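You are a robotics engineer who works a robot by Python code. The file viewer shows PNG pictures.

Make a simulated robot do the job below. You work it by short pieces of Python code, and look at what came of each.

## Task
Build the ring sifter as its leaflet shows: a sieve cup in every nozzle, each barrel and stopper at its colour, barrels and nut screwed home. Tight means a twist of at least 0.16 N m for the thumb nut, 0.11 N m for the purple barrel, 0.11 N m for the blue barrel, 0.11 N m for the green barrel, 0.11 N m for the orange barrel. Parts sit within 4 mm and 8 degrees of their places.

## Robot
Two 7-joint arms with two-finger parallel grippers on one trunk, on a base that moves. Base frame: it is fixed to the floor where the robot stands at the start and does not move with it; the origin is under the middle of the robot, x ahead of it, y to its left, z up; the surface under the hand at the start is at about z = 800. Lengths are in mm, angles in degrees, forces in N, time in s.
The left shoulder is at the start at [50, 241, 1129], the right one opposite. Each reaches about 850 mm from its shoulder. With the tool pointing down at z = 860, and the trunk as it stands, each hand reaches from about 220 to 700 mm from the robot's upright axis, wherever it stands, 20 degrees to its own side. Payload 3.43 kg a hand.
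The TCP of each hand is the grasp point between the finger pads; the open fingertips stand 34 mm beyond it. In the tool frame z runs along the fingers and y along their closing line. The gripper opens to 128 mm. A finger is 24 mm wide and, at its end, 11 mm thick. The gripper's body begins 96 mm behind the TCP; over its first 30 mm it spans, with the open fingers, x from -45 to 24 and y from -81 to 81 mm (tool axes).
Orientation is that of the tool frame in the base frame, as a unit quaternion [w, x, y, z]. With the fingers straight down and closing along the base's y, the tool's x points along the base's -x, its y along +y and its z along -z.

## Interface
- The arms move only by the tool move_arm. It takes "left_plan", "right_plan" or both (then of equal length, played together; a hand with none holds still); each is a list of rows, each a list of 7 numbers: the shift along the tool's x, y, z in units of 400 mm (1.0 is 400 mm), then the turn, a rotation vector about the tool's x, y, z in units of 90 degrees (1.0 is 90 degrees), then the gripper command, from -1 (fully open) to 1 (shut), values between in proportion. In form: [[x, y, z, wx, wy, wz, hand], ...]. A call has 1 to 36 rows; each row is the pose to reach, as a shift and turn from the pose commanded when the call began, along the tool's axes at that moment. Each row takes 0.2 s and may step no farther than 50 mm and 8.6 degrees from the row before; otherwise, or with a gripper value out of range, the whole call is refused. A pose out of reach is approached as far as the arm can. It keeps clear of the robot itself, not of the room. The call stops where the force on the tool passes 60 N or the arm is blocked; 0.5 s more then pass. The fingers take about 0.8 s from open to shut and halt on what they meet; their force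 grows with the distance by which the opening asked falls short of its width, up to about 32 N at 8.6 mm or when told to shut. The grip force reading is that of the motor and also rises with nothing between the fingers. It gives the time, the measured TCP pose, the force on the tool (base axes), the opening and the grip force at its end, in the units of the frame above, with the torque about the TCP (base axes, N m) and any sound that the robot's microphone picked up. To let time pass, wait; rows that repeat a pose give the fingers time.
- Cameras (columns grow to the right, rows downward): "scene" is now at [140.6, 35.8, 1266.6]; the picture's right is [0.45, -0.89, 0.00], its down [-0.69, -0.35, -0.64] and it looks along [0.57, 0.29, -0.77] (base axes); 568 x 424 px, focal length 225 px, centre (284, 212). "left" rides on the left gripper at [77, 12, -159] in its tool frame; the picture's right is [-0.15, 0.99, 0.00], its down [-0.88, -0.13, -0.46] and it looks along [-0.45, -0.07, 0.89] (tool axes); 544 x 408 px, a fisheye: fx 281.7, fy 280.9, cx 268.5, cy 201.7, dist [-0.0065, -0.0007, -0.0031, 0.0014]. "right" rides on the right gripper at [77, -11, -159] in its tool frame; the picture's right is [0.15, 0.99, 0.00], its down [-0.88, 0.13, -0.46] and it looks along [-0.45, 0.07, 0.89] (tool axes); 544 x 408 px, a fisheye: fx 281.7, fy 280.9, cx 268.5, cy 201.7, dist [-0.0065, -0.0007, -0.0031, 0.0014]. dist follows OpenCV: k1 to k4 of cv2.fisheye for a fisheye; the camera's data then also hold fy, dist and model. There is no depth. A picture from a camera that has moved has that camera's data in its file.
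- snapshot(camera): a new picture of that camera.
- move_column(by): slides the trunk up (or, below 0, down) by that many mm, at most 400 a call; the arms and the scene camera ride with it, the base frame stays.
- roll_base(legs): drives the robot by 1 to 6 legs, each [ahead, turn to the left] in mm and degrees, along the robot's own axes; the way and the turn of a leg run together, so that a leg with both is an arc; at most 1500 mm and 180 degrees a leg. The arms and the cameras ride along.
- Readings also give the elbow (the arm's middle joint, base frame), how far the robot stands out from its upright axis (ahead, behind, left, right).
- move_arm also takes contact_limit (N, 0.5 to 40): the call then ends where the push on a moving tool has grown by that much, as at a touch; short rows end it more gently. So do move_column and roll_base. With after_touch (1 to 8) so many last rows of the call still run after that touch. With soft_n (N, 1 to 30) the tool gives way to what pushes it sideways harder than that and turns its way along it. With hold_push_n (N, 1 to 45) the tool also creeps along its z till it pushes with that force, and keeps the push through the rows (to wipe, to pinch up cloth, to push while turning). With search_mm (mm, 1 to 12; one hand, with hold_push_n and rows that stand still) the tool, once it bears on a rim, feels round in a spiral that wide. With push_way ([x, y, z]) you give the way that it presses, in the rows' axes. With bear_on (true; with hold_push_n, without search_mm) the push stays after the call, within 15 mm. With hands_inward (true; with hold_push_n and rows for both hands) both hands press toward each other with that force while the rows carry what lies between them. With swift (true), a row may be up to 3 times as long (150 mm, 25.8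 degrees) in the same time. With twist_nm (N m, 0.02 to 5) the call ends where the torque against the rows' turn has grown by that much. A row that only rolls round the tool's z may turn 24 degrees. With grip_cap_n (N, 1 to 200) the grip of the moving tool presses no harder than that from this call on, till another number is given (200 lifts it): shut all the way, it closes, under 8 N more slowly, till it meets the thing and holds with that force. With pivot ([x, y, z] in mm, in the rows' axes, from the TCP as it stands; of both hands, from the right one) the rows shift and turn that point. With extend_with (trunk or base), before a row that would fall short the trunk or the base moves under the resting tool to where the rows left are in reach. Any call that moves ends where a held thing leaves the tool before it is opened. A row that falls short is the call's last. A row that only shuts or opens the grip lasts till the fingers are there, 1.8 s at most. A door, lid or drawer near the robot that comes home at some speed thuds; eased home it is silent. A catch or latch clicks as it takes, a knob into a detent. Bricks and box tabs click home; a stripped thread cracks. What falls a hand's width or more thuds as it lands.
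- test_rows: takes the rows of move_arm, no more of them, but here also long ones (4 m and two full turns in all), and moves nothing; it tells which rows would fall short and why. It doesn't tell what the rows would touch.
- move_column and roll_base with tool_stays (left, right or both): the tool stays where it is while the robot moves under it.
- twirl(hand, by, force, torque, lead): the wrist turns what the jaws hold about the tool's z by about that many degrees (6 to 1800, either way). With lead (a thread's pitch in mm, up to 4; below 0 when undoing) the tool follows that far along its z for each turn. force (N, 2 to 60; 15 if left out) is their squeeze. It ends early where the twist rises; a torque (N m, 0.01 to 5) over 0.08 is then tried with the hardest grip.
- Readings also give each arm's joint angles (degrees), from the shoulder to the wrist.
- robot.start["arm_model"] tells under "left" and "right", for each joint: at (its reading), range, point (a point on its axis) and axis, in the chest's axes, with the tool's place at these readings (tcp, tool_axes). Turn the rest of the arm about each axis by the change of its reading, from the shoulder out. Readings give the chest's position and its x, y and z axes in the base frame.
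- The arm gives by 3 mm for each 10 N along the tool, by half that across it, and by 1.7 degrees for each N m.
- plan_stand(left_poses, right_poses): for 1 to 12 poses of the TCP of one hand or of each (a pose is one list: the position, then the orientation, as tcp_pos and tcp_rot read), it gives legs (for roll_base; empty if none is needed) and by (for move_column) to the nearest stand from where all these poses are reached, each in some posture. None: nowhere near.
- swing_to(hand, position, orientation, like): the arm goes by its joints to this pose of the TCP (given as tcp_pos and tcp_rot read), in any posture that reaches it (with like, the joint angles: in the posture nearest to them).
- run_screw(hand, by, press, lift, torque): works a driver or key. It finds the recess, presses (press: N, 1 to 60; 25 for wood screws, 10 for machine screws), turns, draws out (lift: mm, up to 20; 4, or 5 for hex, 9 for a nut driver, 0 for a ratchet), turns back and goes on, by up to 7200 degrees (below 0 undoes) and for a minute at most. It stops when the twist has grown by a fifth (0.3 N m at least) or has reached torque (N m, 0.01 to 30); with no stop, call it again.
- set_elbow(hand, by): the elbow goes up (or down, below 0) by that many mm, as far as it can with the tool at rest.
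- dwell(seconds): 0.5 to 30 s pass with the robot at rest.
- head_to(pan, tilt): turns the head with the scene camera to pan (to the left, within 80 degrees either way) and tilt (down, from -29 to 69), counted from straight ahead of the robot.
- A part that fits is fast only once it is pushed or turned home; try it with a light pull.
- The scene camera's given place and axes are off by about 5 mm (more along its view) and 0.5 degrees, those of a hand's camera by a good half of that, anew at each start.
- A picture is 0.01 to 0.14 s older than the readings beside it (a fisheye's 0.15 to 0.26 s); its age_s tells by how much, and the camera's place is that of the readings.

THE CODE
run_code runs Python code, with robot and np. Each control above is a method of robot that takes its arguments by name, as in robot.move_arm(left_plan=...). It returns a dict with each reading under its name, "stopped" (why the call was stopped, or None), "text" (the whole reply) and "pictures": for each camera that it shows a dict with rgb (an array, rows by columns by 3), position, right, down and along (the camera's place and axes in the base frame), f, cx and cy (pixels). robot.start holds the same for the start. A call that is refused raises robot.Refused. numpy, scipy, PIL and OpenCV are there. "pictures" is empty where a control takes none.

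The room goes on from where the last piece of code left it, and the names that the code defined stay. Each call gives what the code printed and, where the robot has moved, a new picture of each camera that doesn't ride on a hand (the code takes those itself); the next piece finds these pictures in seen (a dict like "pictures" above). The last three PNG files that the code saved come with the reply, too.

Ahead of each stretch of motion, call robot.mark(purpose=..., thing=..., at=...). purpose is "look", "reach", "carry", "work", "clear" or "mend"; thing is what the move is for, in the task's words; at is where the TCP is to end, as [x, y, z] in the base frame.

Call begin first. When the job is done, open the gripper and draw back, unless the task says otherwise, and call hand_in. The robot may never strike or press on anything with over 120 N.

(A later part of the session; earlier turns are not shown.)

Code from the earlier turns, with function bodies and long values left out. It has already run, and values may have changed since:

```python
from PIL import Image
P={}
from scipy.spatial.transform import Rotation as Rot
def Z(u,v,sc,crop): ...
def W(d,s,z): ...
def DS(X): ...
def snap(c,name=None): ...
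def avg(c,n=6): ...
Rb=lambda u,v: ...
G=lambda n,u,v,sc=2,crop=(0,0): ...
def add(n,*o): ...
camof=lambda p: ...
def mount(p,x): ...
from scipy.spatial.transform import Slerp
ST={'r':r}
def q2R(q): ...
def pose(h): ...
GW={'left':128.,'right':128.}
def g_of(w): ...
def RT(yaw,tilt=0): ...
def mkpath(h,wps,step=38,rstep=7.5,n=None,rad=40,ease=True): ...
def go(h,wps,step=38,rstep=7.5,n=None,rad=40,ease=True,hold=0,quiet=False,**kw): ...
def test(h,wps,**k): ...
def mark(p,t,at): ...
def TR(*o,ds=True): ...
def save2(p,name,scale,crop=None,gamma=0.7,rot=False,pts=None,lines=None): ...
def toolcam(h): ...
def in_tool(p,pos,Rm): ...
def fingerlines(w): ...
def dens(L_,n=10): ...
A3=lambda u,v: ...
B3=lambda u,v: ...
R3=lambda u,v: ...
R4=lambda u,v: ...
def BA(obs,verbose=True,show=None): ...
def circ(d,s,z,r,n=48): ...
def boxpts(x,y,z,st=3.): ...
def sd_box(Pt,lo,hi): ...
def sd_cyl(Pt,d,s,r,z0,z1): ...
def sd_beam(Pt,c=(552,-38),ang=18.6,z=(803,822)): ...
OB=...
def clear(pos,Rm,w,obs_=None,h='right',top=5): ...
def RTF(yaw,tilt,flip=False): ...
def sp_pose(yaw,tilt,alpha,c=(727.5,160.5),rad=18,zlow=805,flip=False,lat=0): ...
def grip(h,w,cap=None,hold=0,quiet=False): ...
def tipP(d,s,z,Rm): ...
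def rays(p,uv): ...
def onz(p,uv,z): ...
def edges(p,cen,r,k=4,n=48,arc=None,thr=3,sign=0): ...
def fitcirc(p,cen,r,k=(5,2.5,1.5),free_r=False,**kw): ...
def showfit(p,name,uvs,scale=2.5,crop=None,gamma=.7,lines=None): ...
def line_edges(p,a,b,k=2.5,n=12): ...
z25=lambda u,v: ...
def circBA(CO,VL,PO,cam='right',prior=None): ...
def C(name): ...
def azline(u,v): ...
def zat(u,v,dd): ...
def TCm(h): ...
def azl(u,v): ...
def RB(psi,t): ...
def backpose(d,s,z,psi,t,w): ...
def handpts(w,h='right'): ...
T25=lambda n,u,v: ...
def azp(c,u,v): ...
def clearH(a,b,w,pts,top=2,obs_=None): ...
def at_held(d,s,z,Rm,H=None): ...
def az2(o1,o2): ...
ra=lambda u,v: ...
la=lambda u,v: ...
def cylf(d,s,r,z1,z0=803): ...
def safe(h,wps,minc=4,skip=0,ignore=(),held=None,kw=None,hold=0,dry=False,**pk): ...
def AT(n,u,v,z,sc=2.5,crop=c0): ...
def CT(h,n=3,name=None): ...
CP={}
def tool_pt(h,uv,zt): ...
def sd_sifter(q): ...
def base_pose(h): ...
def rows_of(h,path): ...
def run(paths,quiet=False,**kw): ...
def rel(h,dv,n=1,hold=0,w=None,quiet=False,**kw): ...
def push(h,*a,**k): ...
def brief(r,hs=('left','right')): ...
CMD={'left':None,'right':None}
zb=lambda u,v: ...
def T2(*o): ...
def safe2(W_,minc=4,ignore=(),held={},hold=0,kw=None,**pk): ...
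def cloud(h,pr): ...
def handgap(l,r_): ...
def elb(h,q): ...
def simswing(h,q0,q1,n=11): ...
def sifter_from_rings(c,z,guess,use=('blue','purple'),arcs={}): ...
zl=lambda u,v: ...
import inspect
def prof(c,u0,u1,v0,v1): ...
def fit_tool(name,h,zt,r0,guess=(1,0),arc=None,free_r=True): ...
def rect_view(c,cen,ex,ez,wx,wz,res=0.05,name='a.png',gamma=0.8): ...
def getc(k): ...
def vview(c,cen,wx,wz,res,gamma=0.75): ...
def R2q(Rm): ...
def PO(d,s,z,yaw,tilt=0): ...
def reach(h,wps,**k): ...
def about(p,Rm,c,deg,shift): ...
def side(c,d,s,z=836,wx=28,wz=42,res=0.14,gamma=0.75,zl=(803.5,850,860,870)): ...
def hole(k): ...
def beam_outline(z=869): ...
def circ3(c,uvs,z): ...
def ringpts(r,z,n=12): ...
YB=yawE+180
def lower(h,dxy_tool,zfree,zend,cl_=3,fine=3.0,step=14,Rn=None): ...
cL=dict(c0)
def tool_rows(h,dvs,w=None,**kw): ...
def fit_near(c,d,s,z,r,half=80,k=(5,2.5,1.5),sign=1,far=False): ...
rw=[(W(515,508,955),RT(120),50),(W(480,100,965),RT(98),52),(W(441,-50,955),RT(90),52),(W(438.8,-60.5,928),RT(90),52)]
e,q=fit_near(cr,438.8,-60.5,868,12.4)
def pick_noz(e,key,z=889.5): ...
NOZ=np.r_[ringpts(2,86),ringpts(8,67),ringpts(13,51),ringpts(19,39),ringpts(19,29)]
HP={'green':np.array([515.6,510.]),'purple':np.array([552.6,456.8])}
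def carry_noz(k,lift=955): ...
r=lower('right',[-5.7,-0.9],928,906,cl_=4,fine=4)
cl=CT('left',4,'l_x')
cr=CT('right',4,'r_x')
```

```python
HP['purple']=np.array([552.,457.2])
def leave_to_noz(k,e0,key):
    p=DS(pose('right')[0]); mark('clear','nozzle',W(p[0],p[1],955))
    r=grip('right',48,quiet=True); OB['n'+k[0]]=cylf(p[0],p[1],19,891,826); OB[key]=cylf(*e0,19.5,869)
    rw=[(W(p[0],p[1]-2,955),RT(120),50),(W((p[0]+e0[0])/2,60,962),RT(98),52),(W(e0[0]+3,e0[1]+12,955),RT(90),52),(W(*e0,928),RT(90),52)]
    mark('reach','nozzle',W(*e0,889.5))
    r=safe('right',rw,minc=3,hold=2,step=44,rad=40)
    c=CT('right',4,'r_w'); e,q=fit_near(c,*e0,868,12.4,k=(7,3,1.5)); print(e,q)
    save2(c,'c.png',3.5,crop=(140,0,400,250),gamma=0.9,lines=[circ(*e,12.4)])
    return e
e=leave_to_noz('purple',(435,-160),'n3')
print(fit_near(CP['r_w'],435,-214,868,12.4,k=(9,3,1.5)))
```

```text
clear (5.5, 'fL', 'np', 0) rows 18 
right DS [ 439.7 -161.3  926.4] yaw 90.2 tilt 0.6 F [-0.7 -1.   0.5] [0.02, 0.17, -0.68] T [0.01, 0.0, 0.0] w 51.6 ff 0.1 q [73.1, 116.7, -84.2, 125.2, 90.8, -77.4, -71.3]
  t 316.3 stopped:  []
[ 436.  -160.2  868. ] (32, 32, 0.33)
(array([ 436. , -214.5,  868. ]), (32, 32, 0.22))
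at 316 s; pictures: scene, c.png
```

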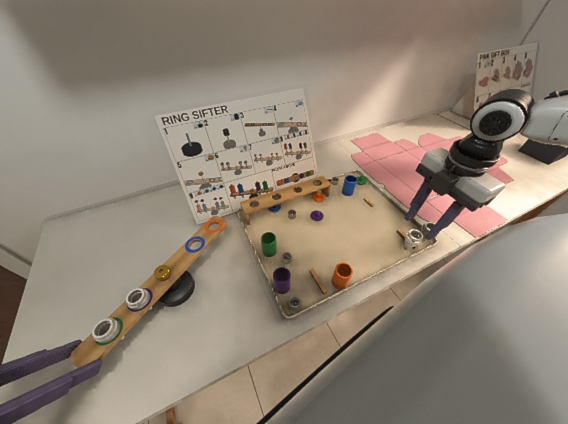

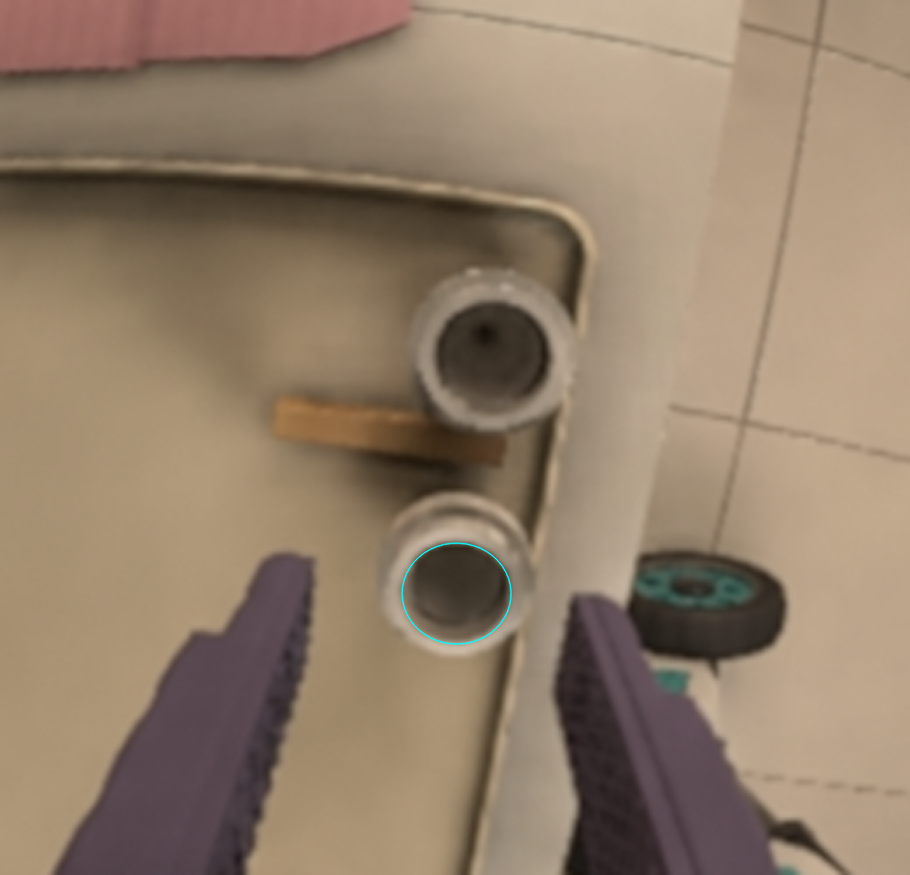

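```python
HP['blue']=np.array([637.5,333.3]); HP['orange']=np.array([674.1,280.2]); OB['n4']=cylf(436,-214.5,19.5,869)
offN=pick_noz(e,'n3')
offH=carry_noz('blue'); print(offH-offN)
```

```text
clear (6.8, 'fL', 'n3', 2) rows 5 
right DS [ 436.3 -162.3  890.4] yaw 90.1 tilt 0.8 F [-0.1 -0.2 -0.7]  T [0.02, 0.04, 0.01] w 51.6 ff 0.1 q [70.5, 115.5, -90.1, 124.7, 86.6, -70.0, -70.3]
  t 317.6 stopped:  []
right DS [ 436.2 -162.1  890.5] yaw 90.2 tilt 0.8 F [0.  0.1 1.1] [0.05, -0.1, -0.18] T [0.0, -0.01, 0.01] w 36.1 ff 31.8 q [70.4, 115.5, -90.1, 124.7, 86.6, -70.0, -70.3]
  t 318.4 stopped:  []
in hand [ 0.2  0.1 21.5] (31, 32, 0.15)
clear (8.2, 'held', 'floor', 0) rows 16 
right DS [633.9 335.5 968.3] yaw 122.3 tilt 0.4 F [1.  0.5 0.4] [0.22, 0.15, -0.41] T [0.0, 0.06, -0.03] w 36.1 ff 32.0 q [83.7, 14.5, -77.8, 77.8, 82.1, -99.0, -50.1]
  t 322.1 stopped:  []
blue [637.7 335.3 870.5] 22.82 (29, 29, 0.13)
hole in tool [ 2.6 -3.7 97.8]
[ 2.42331654 -3.81429402 76.26958335]
at 322 s; pictures: scene, a.png, b.png
```

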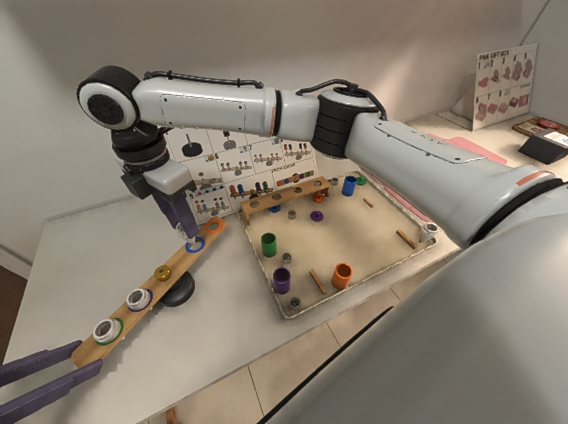

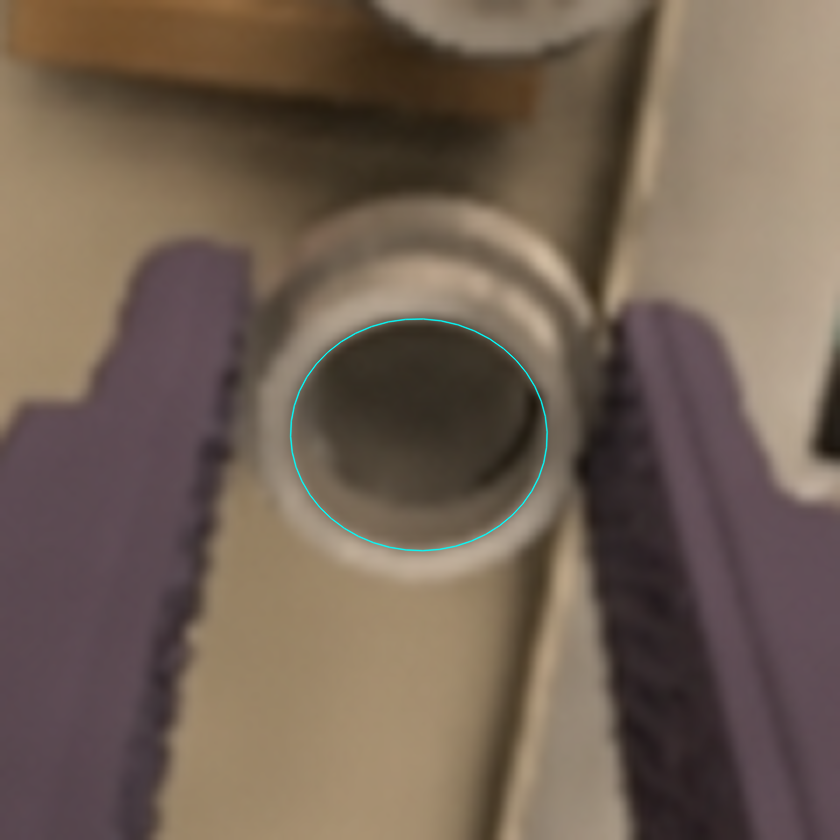

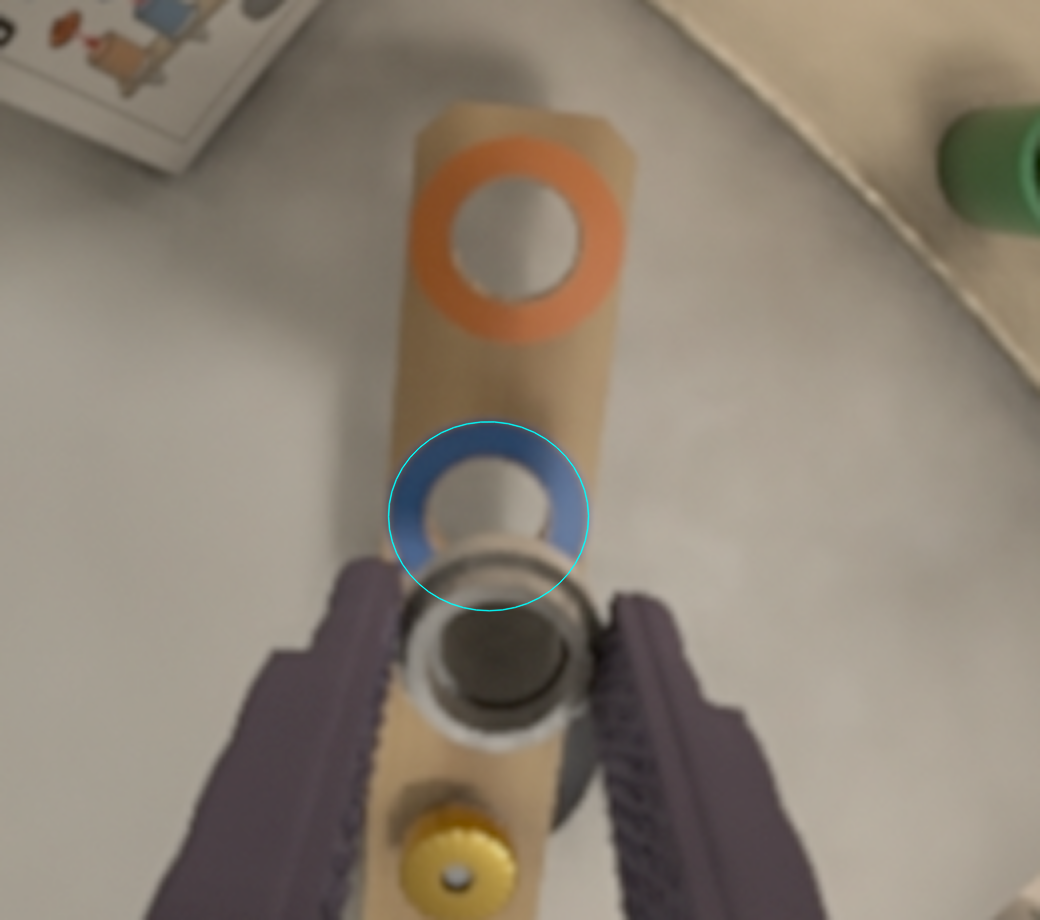

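```python
o=sifter_from_rings(CP['r_hov'],870.5,HP,use=('orange',)); HP['orange']=o['orange']; HP['blue']=np.array([637.7,335.3])
r=lower('right',[2.4,-3.6],926,906,cl_=4,fine=4)
z=pose('right')[0][2]; assert r['stopped'] and 907<z<914.5
e=leave_to_noz('blue',(436,-214.5),'n4')
```

```text
orange [673.9 282.2 870.5] 22.92 (45, 45, 0.28)
right DS [640.1 334.7 915.7] yaw 122.3 tilt 0.6 F [-0.3 -3.2 -0.1]  T [-0.15, 0.0, 0.02] w 36.1 ff 32.4 q [79.1, 14.0, -81.1, 75.3, 78.5, -93.9, -51.8]
  t 324.9 stopped: stopped in row 4 (right hand): the force on the tool changed by as much as was asked; the commanded pose now l []
Traceback (most recent call last):
  File "code137", line 4, in <module>
    z=pose('right')[0][2]; assert r['stopped'] and 907<z<914.5
                                  ^^^^^^^^^^^^^^^^^^^^^^^^^^^^
AssertionError
at 325 s; pictures: scene
```

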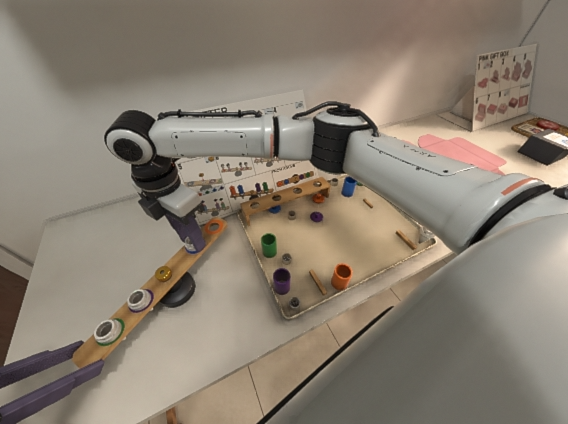

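```python
def ease_down(h,zend,cl_=4,k=0.3,fine=3):
    r=ST['r']; F=np.array(r[h+'_contact_force']); p,Rm=pose(h); dv=np.r_[np.clip(F[:2]*k,-2,2),0]
    n=max(1,int(np.ceil((p[2]-zend)/fine))); CMD[h]=None
    return run({h:[(p+dv-[0,0,(p[2]-zend)*i/n],Rm,GW[h]) for i in range(0,n+1)]},contact_limit=cl_)
r=ease_down('right',906,cl_=5,k=0.35)
z=pose('right')[0][2]; assert r['stopped'] and 907<z<913.5
e=leave_to_noz('blue',(436,-214.5),'n4')
```

```text
right DS [640.4 334.7 910. ] yaw 122.7 tilt 0.5 F [-0.5 -2.5 -0.6]  T [-0.11, 0.03, 0.02] w 36.1 ff 32.0 q [78.5, 14.2, -81.2, 75.5, 78.0, -93.2, -52.4]
  t 326.5 stopped: stopped in row 5 (right hand): the force on the tool changed by as much as was asked; the commanded pose now l []
clear (5.5, 'fL', 'nb', 0) rows 17 
right DS [ 432.6 -217.7  923.2] yaw 89.9 tilt 0.5 F [ 0.   0.  -0.6] [0.62, -0.24, -0.4] T [0.01, 0.01, 0.04] w 51.4 ff 0.0 q [69.3, 118.9, -85.5, 116.1, 93.6, -73.2, -82.9]
  t 331.2 stopped:  []
[ 435.1 -216.6  868. ] (31, 31, 0.19)
at 331 s; pictures: scene, c.png
```

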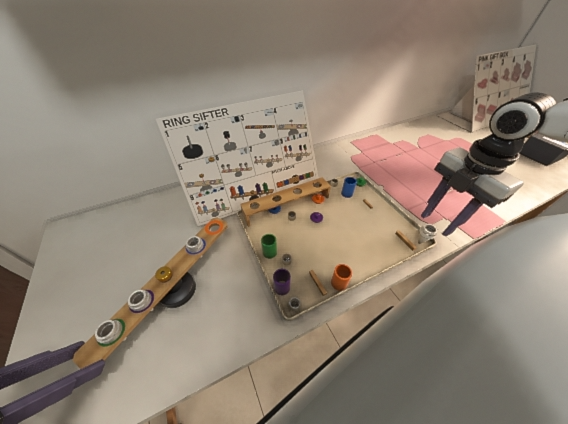

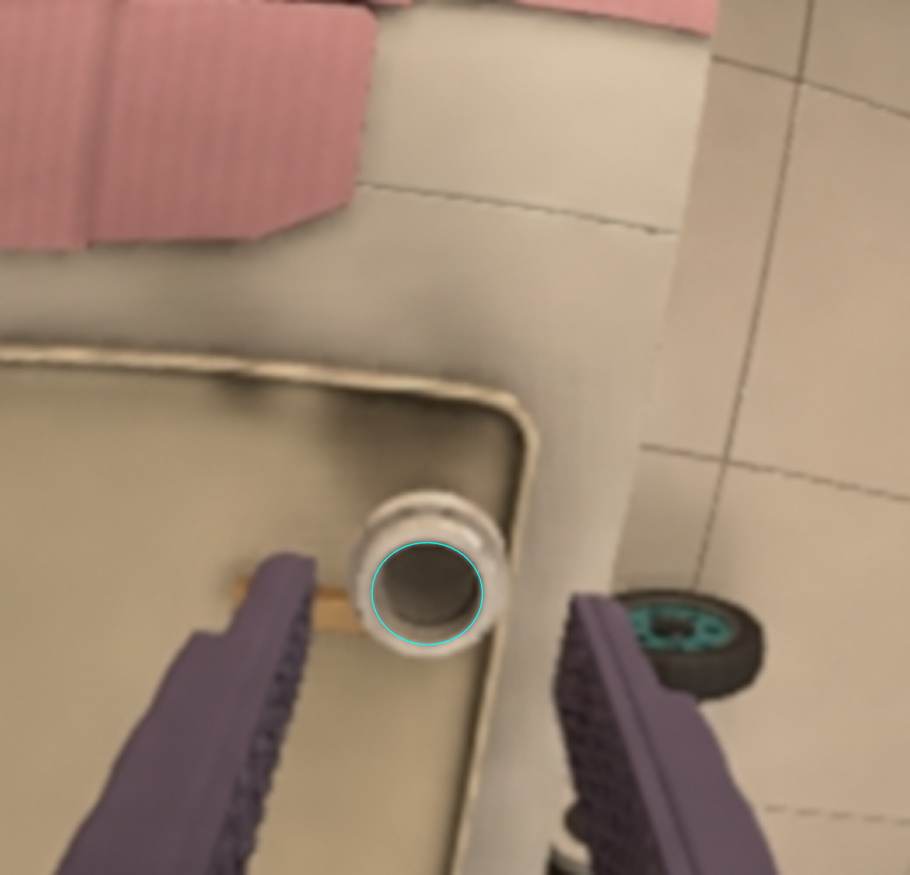

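```python
offN=pick_noz(e,'n4')
offH=carry_noz('orange'); print(offH-offN)
```

```text
clear (7.2, 'fL', 'n4', 2) rows 4 
right DS [ 436.7 -214.6  890.6] yaw 89.9 tilt 0.5 F [ 0.6 -0.5  0.9]  T [0.01, -0.02, 0.0] w 51.4 ff 0.1 q [68.8, 116.4, -90.3, 114.9, 91.0, -68.4, -81.5]
  t 332.4 stopped:  []
right DS [ 436.6 -214.6  890.6] yaw 89.9 tilt 0.5 F [-0.2 -0.1 -0.7] [0.2, 0.02, -0.15] T [0.02, -0.01, -0.02] w 36.4 ff 31.6 q [68.8, 116.4, -90.3, 115.0, 91.0, -68.4, -81.5]
  t 333.5 stopped:  []
in hand [ 2.4 -0.  21.5] (32, 32, 0.27)
clear (8.5, 'held', 'floor', 0) rows 16 
right DS [675.3 284.4 969.6] yaw 122.3 tilt 0.2 F [-0.6 -0.4 -0.3] [-0.07, -0.04, -0.62] T [-0.01, 0.03, 0.0] w 36.4 ff 31.7 q [83.9, 20.3, -77.1, 75.0, 81.4, -98.7, -58.6]
  t 337.3 stopped:  []
orange [675.  281.8 870.5] 23.45 (27, 28, 0.34)
hole in tool [ 1.9  1.9 99.1]
[-0.49146107  1.95027167 77.61669086]
at 337 s; pictures: scene, a.png, b.png
```

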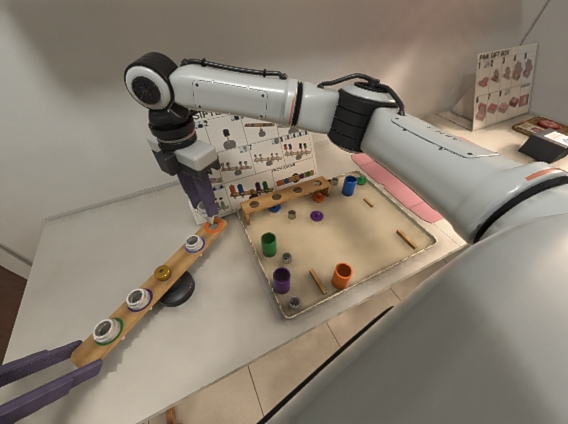

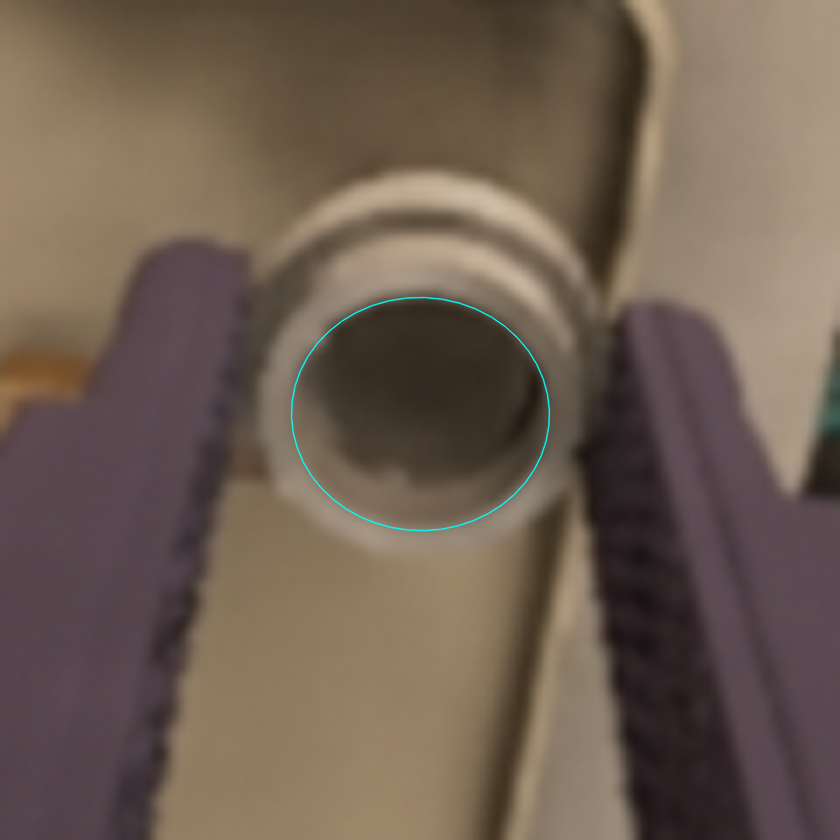

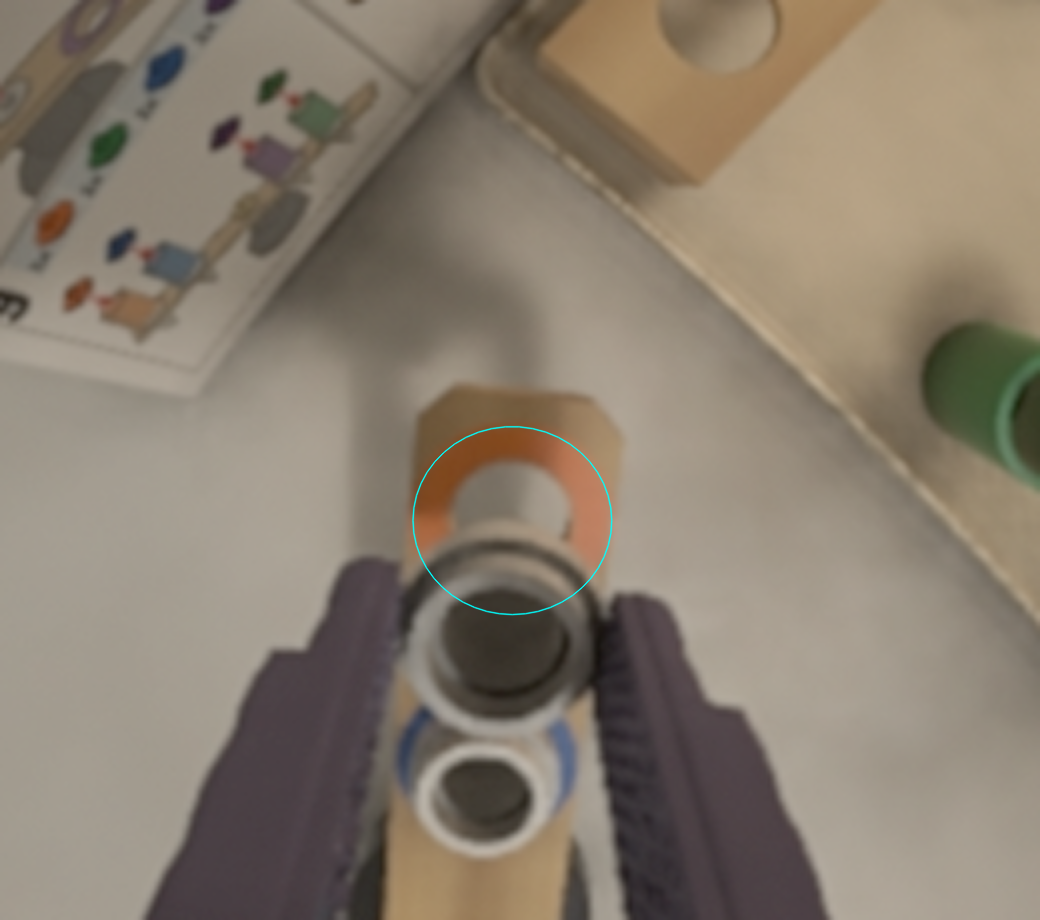

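```python
r=lower('right',[-0.1,1.9],926,906,cl_=4,fine=4)
z=pose('right')[0][2]
if r['stopped'] and z>913.5: r=ease_down('right',906,cl_=5,k=0.35)
print(DS(pose('right')[0]))
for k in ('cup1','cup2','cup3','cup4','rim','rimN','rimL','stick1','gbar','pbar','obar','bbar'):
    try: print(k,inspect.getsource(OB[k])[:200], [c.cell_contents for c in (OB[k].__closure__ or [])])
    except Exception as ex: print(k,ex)
```

```text
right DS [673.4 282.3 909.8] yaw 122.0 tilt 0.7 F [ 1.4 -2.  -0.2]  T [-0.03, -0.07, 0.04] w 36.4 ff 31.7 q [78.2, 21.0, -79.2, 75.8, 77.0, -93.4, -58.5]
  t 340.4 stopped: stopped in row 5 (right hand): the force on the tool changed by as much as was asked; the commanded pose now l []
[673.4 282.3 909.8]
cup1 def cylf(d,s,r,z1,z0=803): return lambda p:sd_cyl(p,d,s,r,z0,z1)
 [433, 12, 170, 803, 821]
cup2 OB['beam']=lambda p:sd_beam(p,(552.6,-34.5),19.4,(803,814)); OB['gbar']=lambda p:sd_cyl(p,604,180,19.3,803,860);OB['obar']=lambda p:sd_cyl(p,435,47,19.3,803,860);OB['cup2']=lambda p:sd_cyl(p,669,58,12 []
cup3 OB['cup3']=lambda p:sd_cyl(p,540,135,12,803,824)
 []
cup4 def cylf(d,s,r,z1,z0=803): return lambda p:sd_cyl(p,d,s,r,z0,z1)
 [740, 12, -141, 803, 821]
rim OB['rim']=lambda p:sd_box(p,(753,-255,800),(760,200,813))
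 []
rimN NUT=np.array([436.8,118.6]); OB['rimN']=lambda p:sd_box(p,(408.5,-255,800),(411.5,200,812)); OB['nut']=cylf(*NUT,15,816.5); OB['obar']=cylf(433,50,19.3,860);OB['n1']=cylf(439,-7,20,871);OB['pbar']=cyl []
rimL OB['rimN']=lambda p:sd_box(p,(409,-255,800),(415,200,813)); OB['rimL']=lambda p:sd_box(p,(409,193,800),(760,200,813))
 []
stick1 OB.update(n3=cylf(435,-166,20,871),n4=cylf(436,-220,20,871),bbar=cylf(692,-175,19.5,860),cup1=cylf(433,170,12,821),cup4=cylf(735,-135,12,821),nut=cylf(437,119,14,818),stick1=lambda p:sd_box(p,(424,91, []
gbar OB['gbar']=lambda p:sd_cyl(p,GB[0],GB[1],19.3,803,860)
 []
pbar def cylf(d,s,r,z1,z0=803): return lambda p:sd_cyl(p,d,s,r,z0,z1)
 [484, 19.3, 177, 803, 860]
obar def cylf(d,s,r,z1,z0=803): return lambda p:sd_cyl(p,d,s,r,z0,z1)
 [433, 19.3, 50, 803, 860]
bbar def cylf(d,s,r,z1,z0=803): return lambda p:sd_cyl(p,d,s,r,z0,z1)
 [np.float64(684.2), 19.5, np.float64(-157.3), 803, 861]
at 340 s; pictures: scene
```

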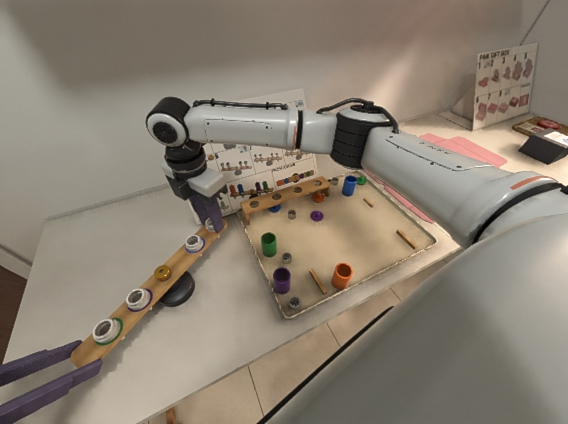

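```python
p=DS(pose('right')[0]); HP['orange']=np.array([674.3,282.0])
mark('clear','nozzle',W(p[0],p[1],950))
r=grip('right',48,quiet=True); OB['no']=cylf(p[0],p[1],19,891,826)
rw=[(W(p[0],p[1]-2,950),RT(118),46),(W(552,142,940),RT(66),38),(W(540,135,900),RT(60),36),(W(540,135,878),RT(60),36)]
mark('reach','sieve cup',W(540,135,848))
r=safe('right',rw,minc=3,hold=2,step=40,rad=30)
cr=CT('right',6,'r_c3')
save2(cr,'a.png',2.2,lines=[circ(540,135,820,12),circ(433,170,820,12),circ(484,177,859.5,19),circ(590,169,859.5,19)]); save2(cr,'b.png',12,crop=(230,115,300,190),gamma=0.9,lines=[circ(540,135,820,12)])
```

```text
clear (5.0, 'fR', 'no', 0) rows 12 
right DS [539.8 134.4 879.2] yaw 59.9 tilt 0.3 F [-0.1 -0.2  0.1] [0.28, -0.03, -0.52] T [-0.03, -0.02, 0.01] w 36.4 ff 0.0 q [64.8, 55.2, -75.1, 120.1, 74.6, -92.1, 13.2]
  t 344.2 stopped:  []
at 344 s; pictures: scene, a.png, b.png
```

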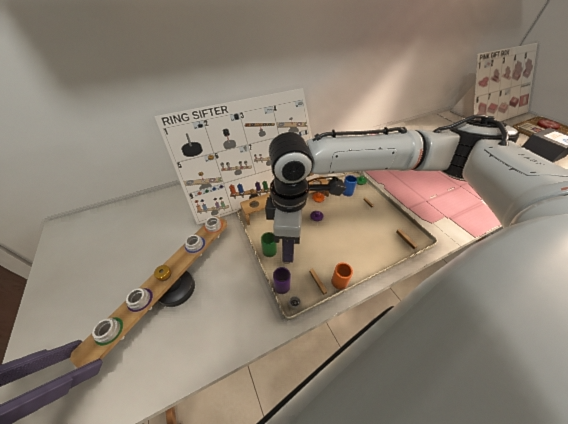

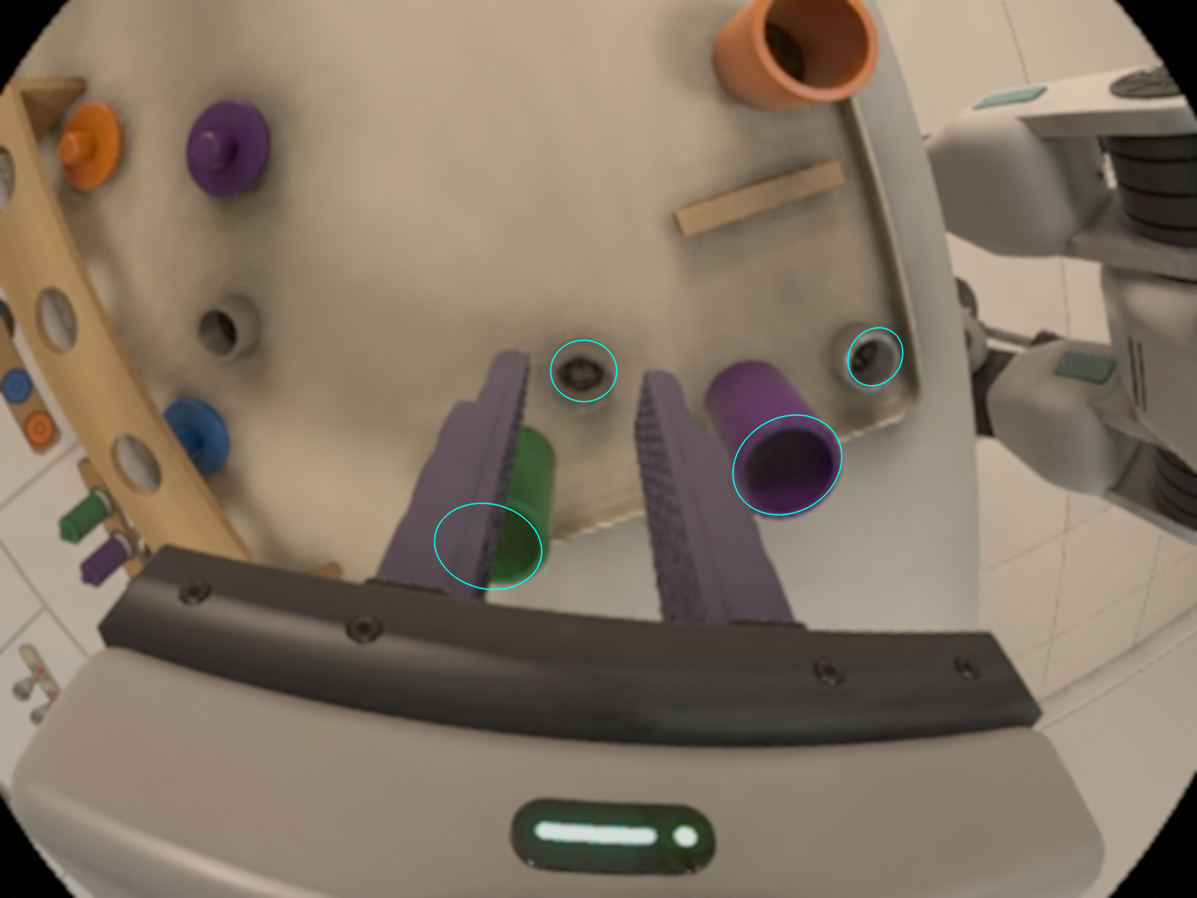

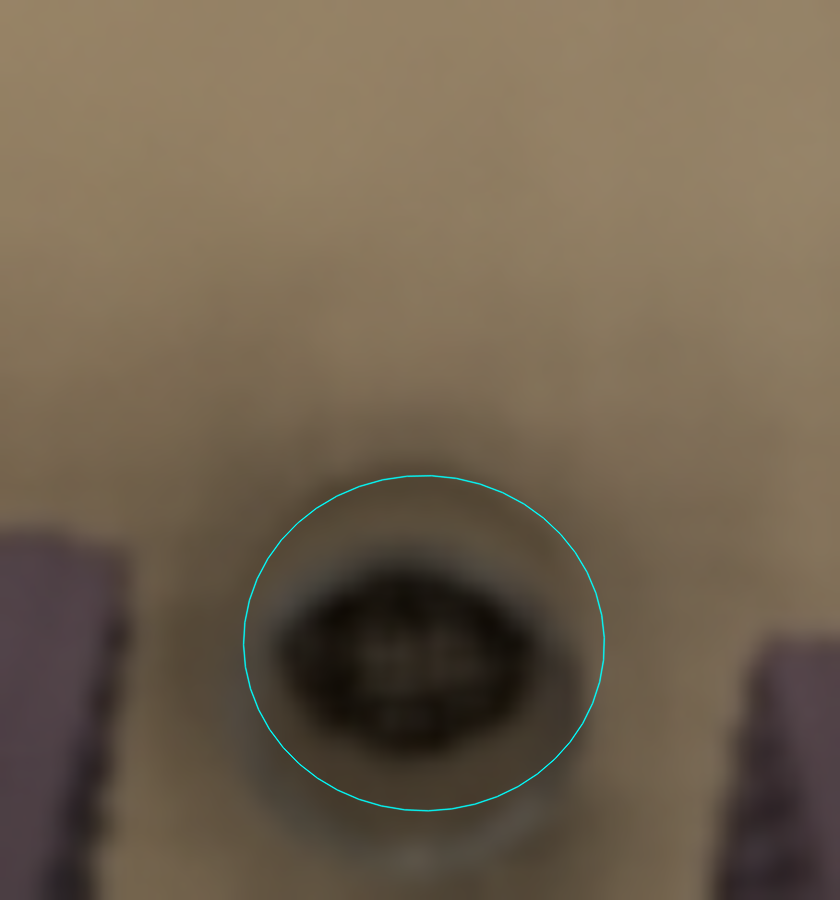

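```python
cr=CT('right',16,'r_c3')
res=[]
for k in P:
    c=getc(k)
    for nm,(d,s) in {'c1':(433,170),'c2':(669,58)}.items():
        X=W(d,s,812); v=X-c['position']
        if v@c['along']/np.linalg.norm(v)<0.6: continue
        el=np.degrees(np.arcsin(-v[2]/np.linalg.norm(v)))
        if el<50 and np.linalg.norm(v)<330: res.append((round(float(np.linalg.norm(v))),k,nm,round(el)))
print(sorted(res))
zl=(803.5,815,820,825)
sel=[x for x in sorted(res) if x[2]=='c2'][:8]
ims=[side(getc(k),669,58,z=815,wx=24,wz=24,res=0.16,zl=zl,gamma=0.6) for _,k,_,_ in sel]
while len(ims)<8: ims.append(ims[-1]*0)
Image.fromarray(np.vstack([np.hstack(ims[:4]),np.hstack(ims[4:])])).save('a.png')
save2(cr,'b.png',9,crop=(345,115,435,215),gamma=0.8,lines=[circ(433,170,820,12),circ(433,170,803.5,12)])
```

```text
[(138, 'right12', 'c2', 6), (139, 'right11', 'c2', 7), (149, 'right20', 'c2', 14), (151, 'right19', 'c2', 15), (158, 'right10', 'c2', 12), (183, 'right17', 'c2', 18), (187, 'right18', 'c2', 19), (221, 'right16', 'c2', 25), (285, 'right26', 'c2', 40), (285, 'right9', 'c2', 39), (308, 'right33', 'c2', 36), (319, 'right25', 'c2', 47)]
at 344 s; pictures: a.png, b.png
```

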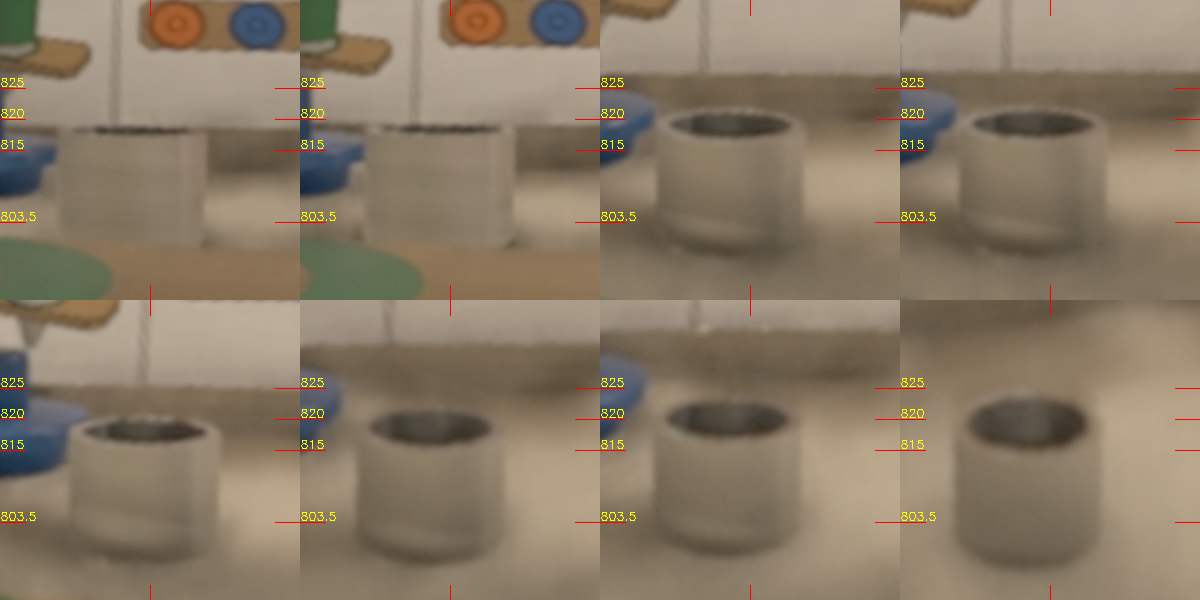

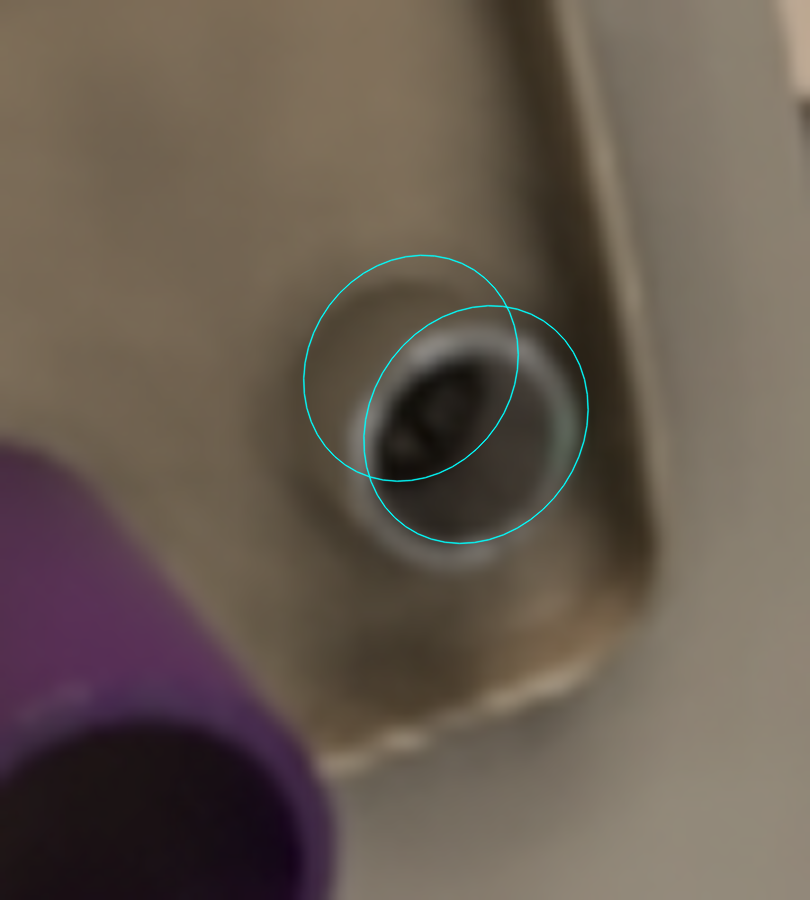

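```python
print(circ3(cr,[Z(u,v,12,(230,115)) for u,v in [(410,548),(232,712),(410,878),(590,712),(283,595),(535,595),(283,830),(535,830)]],821.5))
e,q=fit_near(cr,542,139,821.5,9.8,half=55,k=(4,2,1.5)); print(e,q)
print('cup1',circ3(cr,[Z(u,v,9,(345,115)) for u,v in [(480,328),(400,355),(350,450),(385,550),(445,572),(530,540),(580,440),(555,360)]],821.5))
c3=np.array([542.6,138.6]); 
print('rimL',[DS(onz(cr,np.array([Z(u,v,9,(345,115))]),813)[0]) for u,v in [(340,765),(480,712),(570,680)]],'rimN',[DS(onz(cr,np.array([Z(u,v,9,(345,115))]),813)[0]) for u,v in [(565,20),(615,200),(650,420)]])
```

```text
(array([542.5, 138.8, 821.5]), 11.93)
[542.7 138.5 821.5] (22, 22, 0.23)
cup1 (array([435.2, 171.3, 821.5]), 12.36)
rimL [array([452.5, 204.9, 813. ]), array([436.3, 204.8, 813. ]), array([425.6, 205.1, 813. ])] rimN [array([412.3, 136.9, 813. ]), array([411.1, 155.8, 813. ]), array([411.7, 179.6, 813. ])]
at 344 s; pictures: none, as the robot has not moved
```

```python
OB['rimL']=lambda p:sd_box(p,(409,201,800),(760,207,813)); OB['cup1']=cylf(435.2,171.3,12,822); OB['rimN']=lambda p:sd_box(p,(409,-255,800),(414,207,813))
def pick_cup(e,key,z=848.5,minc=2.5):
    p,Rm=pose('right'); t=W(e[0],e[1],z); CMD['right']=None
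    OB[key]=cylf(e[0],e[1],12,822)
    r=safe('right',[(np.r_[t[:2],p[2]-12],Rm,None),(t,Rm,None)],minc=minc,step=13,hold=1)
    r=grip('right',0,cap=25); del OB[key]
    c=CT('right',8,'r_cup'); p,Rm=pose('right'); f=fit_near(c,*DS(p)[:2],p[2]-27,9.8,half=55,k=(4,2,1.5)); off=Rm.T@(W(*f[0])-p); print('in hand',off.round(1),f[1])
    save2(c,'a.png',11,crop=(230,145,300,215),gamma=0.7,lines=[circ(*f[0],11.9)])
    assert 20<r['right_gripper_width']<25.5
    return off
offC=pick_cup(c3,'cup3')
```

```text
clear (6.5, 'fL', 'cup3', 3) rows 5 
right DS [543.2 139.5 848.3] yaw 59.9 tilt 0.3 F [-0.7  1.  -0.4]  T [0.02, 0.03, 0.01] w 36.4 ff 0.0 q [61.8, 53.4, -77.0, 117.2, 70.7, -89.0, 12.5]
  t 345.4 stopped:  []
right DS [543.2 139.5 848.2] yaw 59.9 tilt 0.3 F [ 0.  -0.4  0.4] [-0.29, 0.27, -0.08] T [-0.01, 0.0, 0.02] w 22.5 ff 24.9 q [61.8, 53.4, -77.0, 117.2, 70.7, -89.0, 12.5]
  t 346.4 stopped:  []
in hand [ 2.1  0.  27. ] (22, 22, 0.23)
at 346 s; pictures: scene, a.png
```

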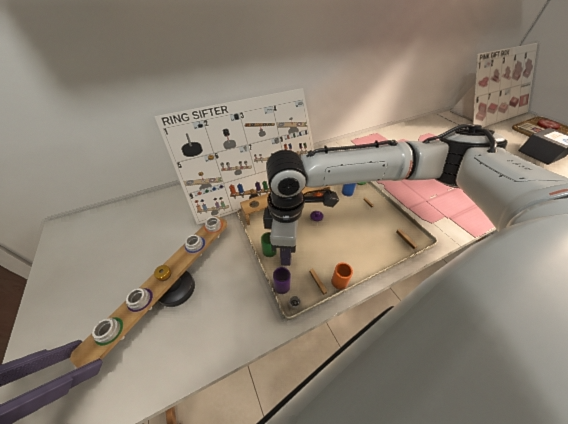

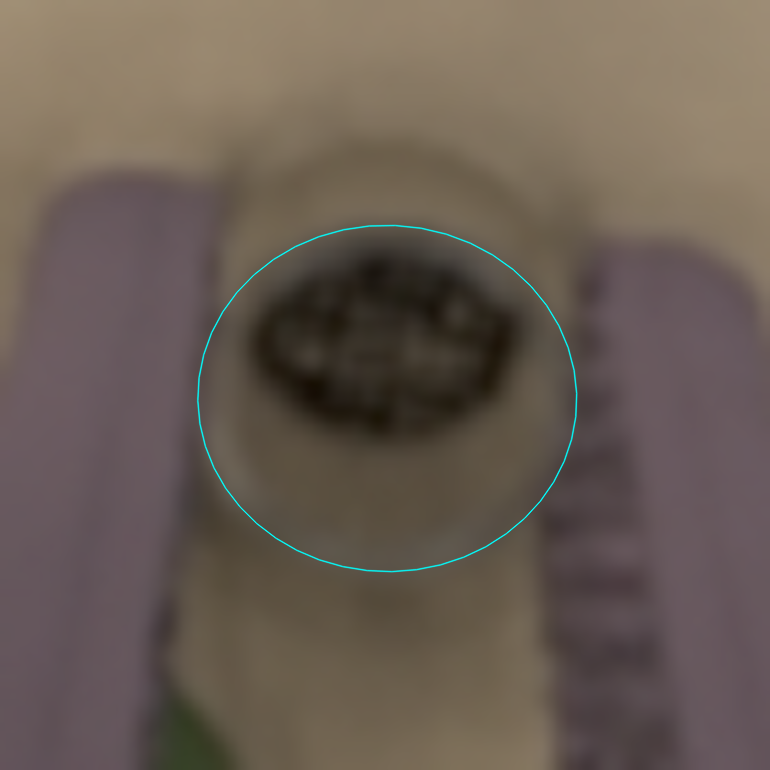

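```python
CUP=np.r_[ringpts(12,45),ringpts(12,27)]
NZ=888.5
def hover_meas(k,name='r_hov'):
    c=CT('right',6,name); p,Rm=pose('right')
    e,q=fit_near(c,*HP[k],NZ,12.4,half=60,k=(5,2.5,1.5)); off=Rm.T@(W(*e)-p); print('bore',e,q,'in tool',off.round(1))
    cp=DS(c['position']); a=np.degrees(np.arctan2(cp[1]-HP[k][1],cp[0]-HP[k][0]))
    f=fitcirc(c,W(*HP[k],870.5),23,arc=[(a-75,a+75)],k=(5,2.5,1.5)); print('ring',DS(f[0]),f[4],'in tool',(Rm.T@(f[0]-p)).round(1))
    save2(c,'b.png',9,crop=(215,115,315,215),gamma=0.8,lines=[circ(*e,12.4),circ(*DS(f[0]),23)])
    return off
def carry_cup(k,off,yaw=None,lift=915,via=None):
    Rn=RT(YB-3 if yaw is None else yaw); g=DS(W(*HP[k],0)-Rn@np.r_[off[:2],0])[:2]; p=DS(pose('right')[0])
    mark('carry','sieve cup',W(*g,924))
    u=(g-p[:2])/np.linalg.norm(g-p[:2])
    rw=[(W(p[0],p[1],lift),None,0)]+(via or [])+[(W(*(p[:2]+u*60),962),None,0),(W(*(g-u*25),962),Rn,0),(W(*g,947),Rn,0)]
    rw[-3]=(rw[-3][0],Slerp([0,1],Rot.from_matrix([pose('right')[1],Rn]))(0.3).as_matrix(),0)
    r=safe('right',rw,held=CUP,minc=-0.5,hold=2,step=42,rad=35)
    return hover_meas(k)
offH=carry_cup('green',offC); print(offH-offC)
cl=CT('left',6,'l_y'); cL['rgb']=cl['rgb']; save2(cL,'a.png',9,crop=(235,195,335,285),gamma=0.7)
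```

```text
clear (6.3, 'held', 'floor', 0) rows 14 
right DS [515.1 513.6 946.4] yaw 122.1 tilt 0.4 F [ 0.8 -1.1 -1.5] [0.04, 0.25, -0.22] T [-0.02, -0.02, -0.03] w 22.5 ff 24.4 q [84.0, -15.3, -83.1, 63.5, 81.3, -94.8, -33.9]
  t 349.7 stopped:  []
bore [515.4 511.3 888.5] (24, 24, 0.13) in tool [ 2.5  0.9 57.9]
ring [514.8 511.  870.5] (20, 20, 0.28) in tool [ 2.6  1.6 75.9]
[ 0.32904398  0.88146325 30.87346113]
at 350 s; pictures: scene, b.png, a.png
```

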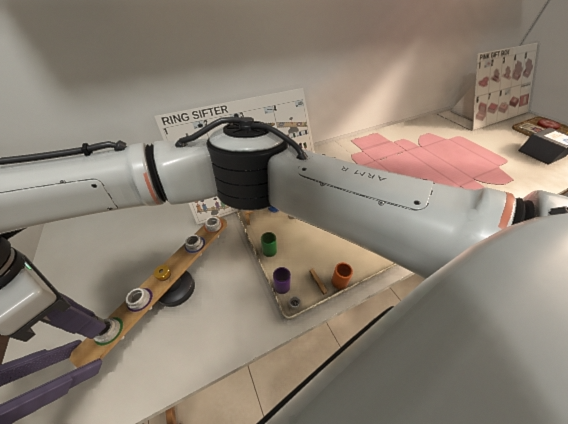

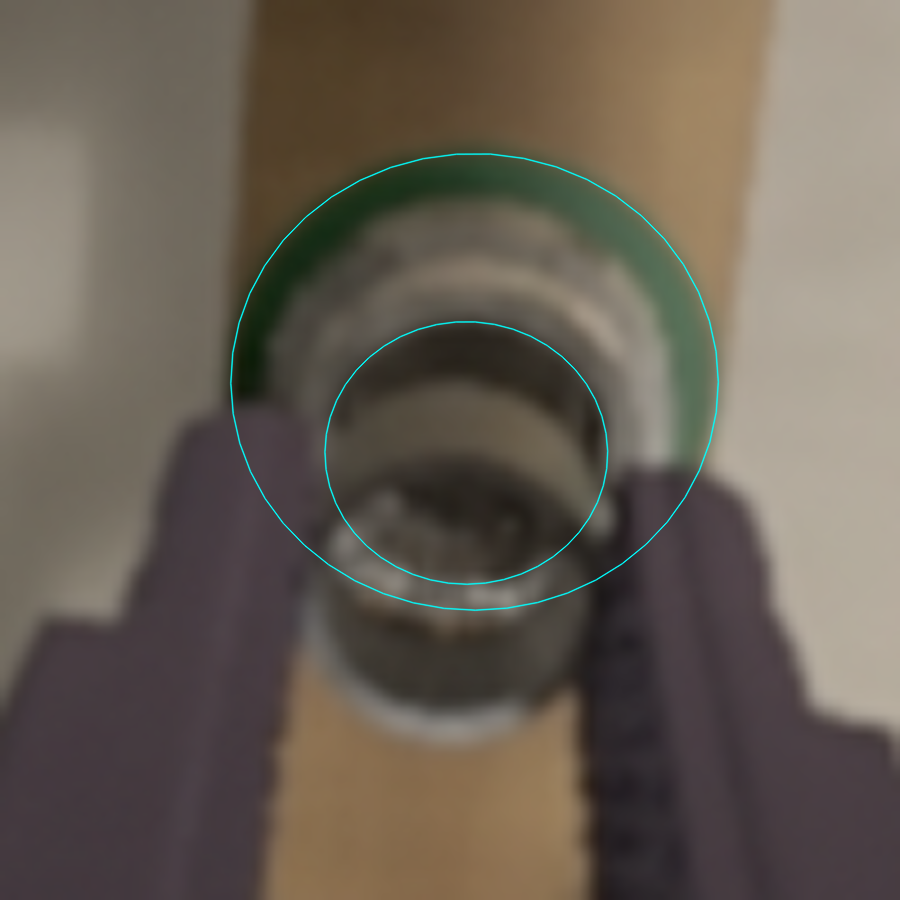

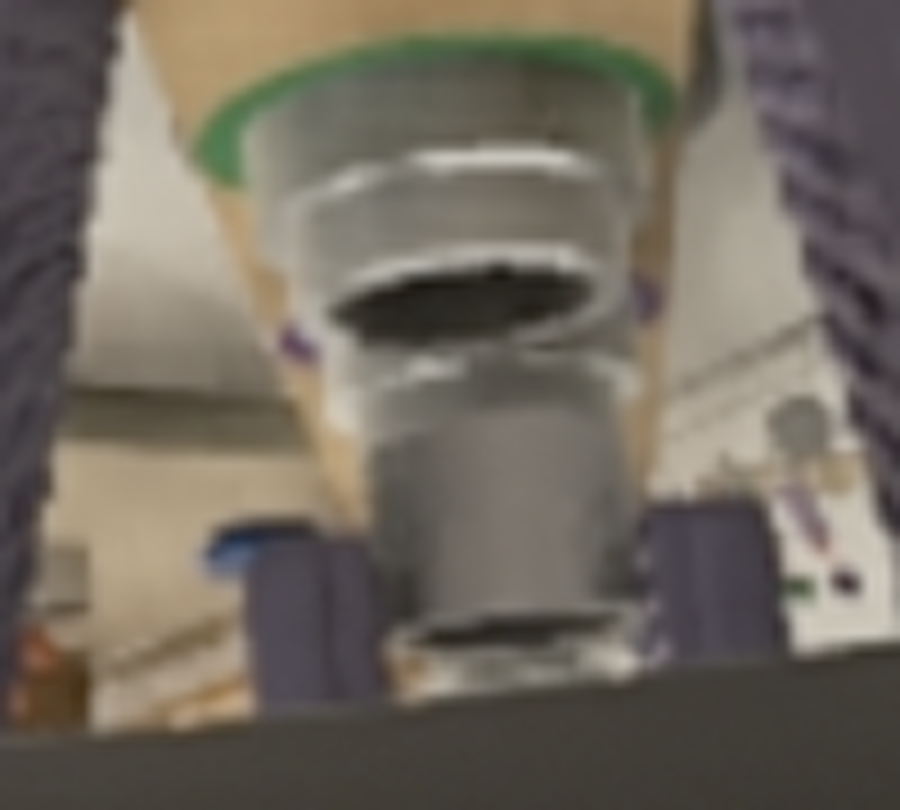

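```python
r=lower('right',[0.4,1.5],938,921,cl_=3,fine=3)
cl=CT('left',6,'l_y'); cL['rgb']=cl['rgb']; save2(cL,'a.png',9,crop=(235,195,335,285),gamma=0.7)
cr=CT('right',6,'r_y'); save2(cr,'b.png',9,crop=(215,115,315,215),gamma=0.8)
```

```text
right DS [514.4 510.6 923.7] yaw 122.0 tilt 0.4 F [ 0.4 -0.7  0.2]  T [0.02, -0.02, 0.0] w 22.5 ff 24.6 q [81.6, -14.7, -84.6, 64.1, 79.7, -93.0, -33.8]
  t 352.5 stopped: stopped in row 6 (right hand): the force on the tool changed by as much as was asked; the commanded pose now l []
at 352 s; pictures: scene, a.png, b.png
```

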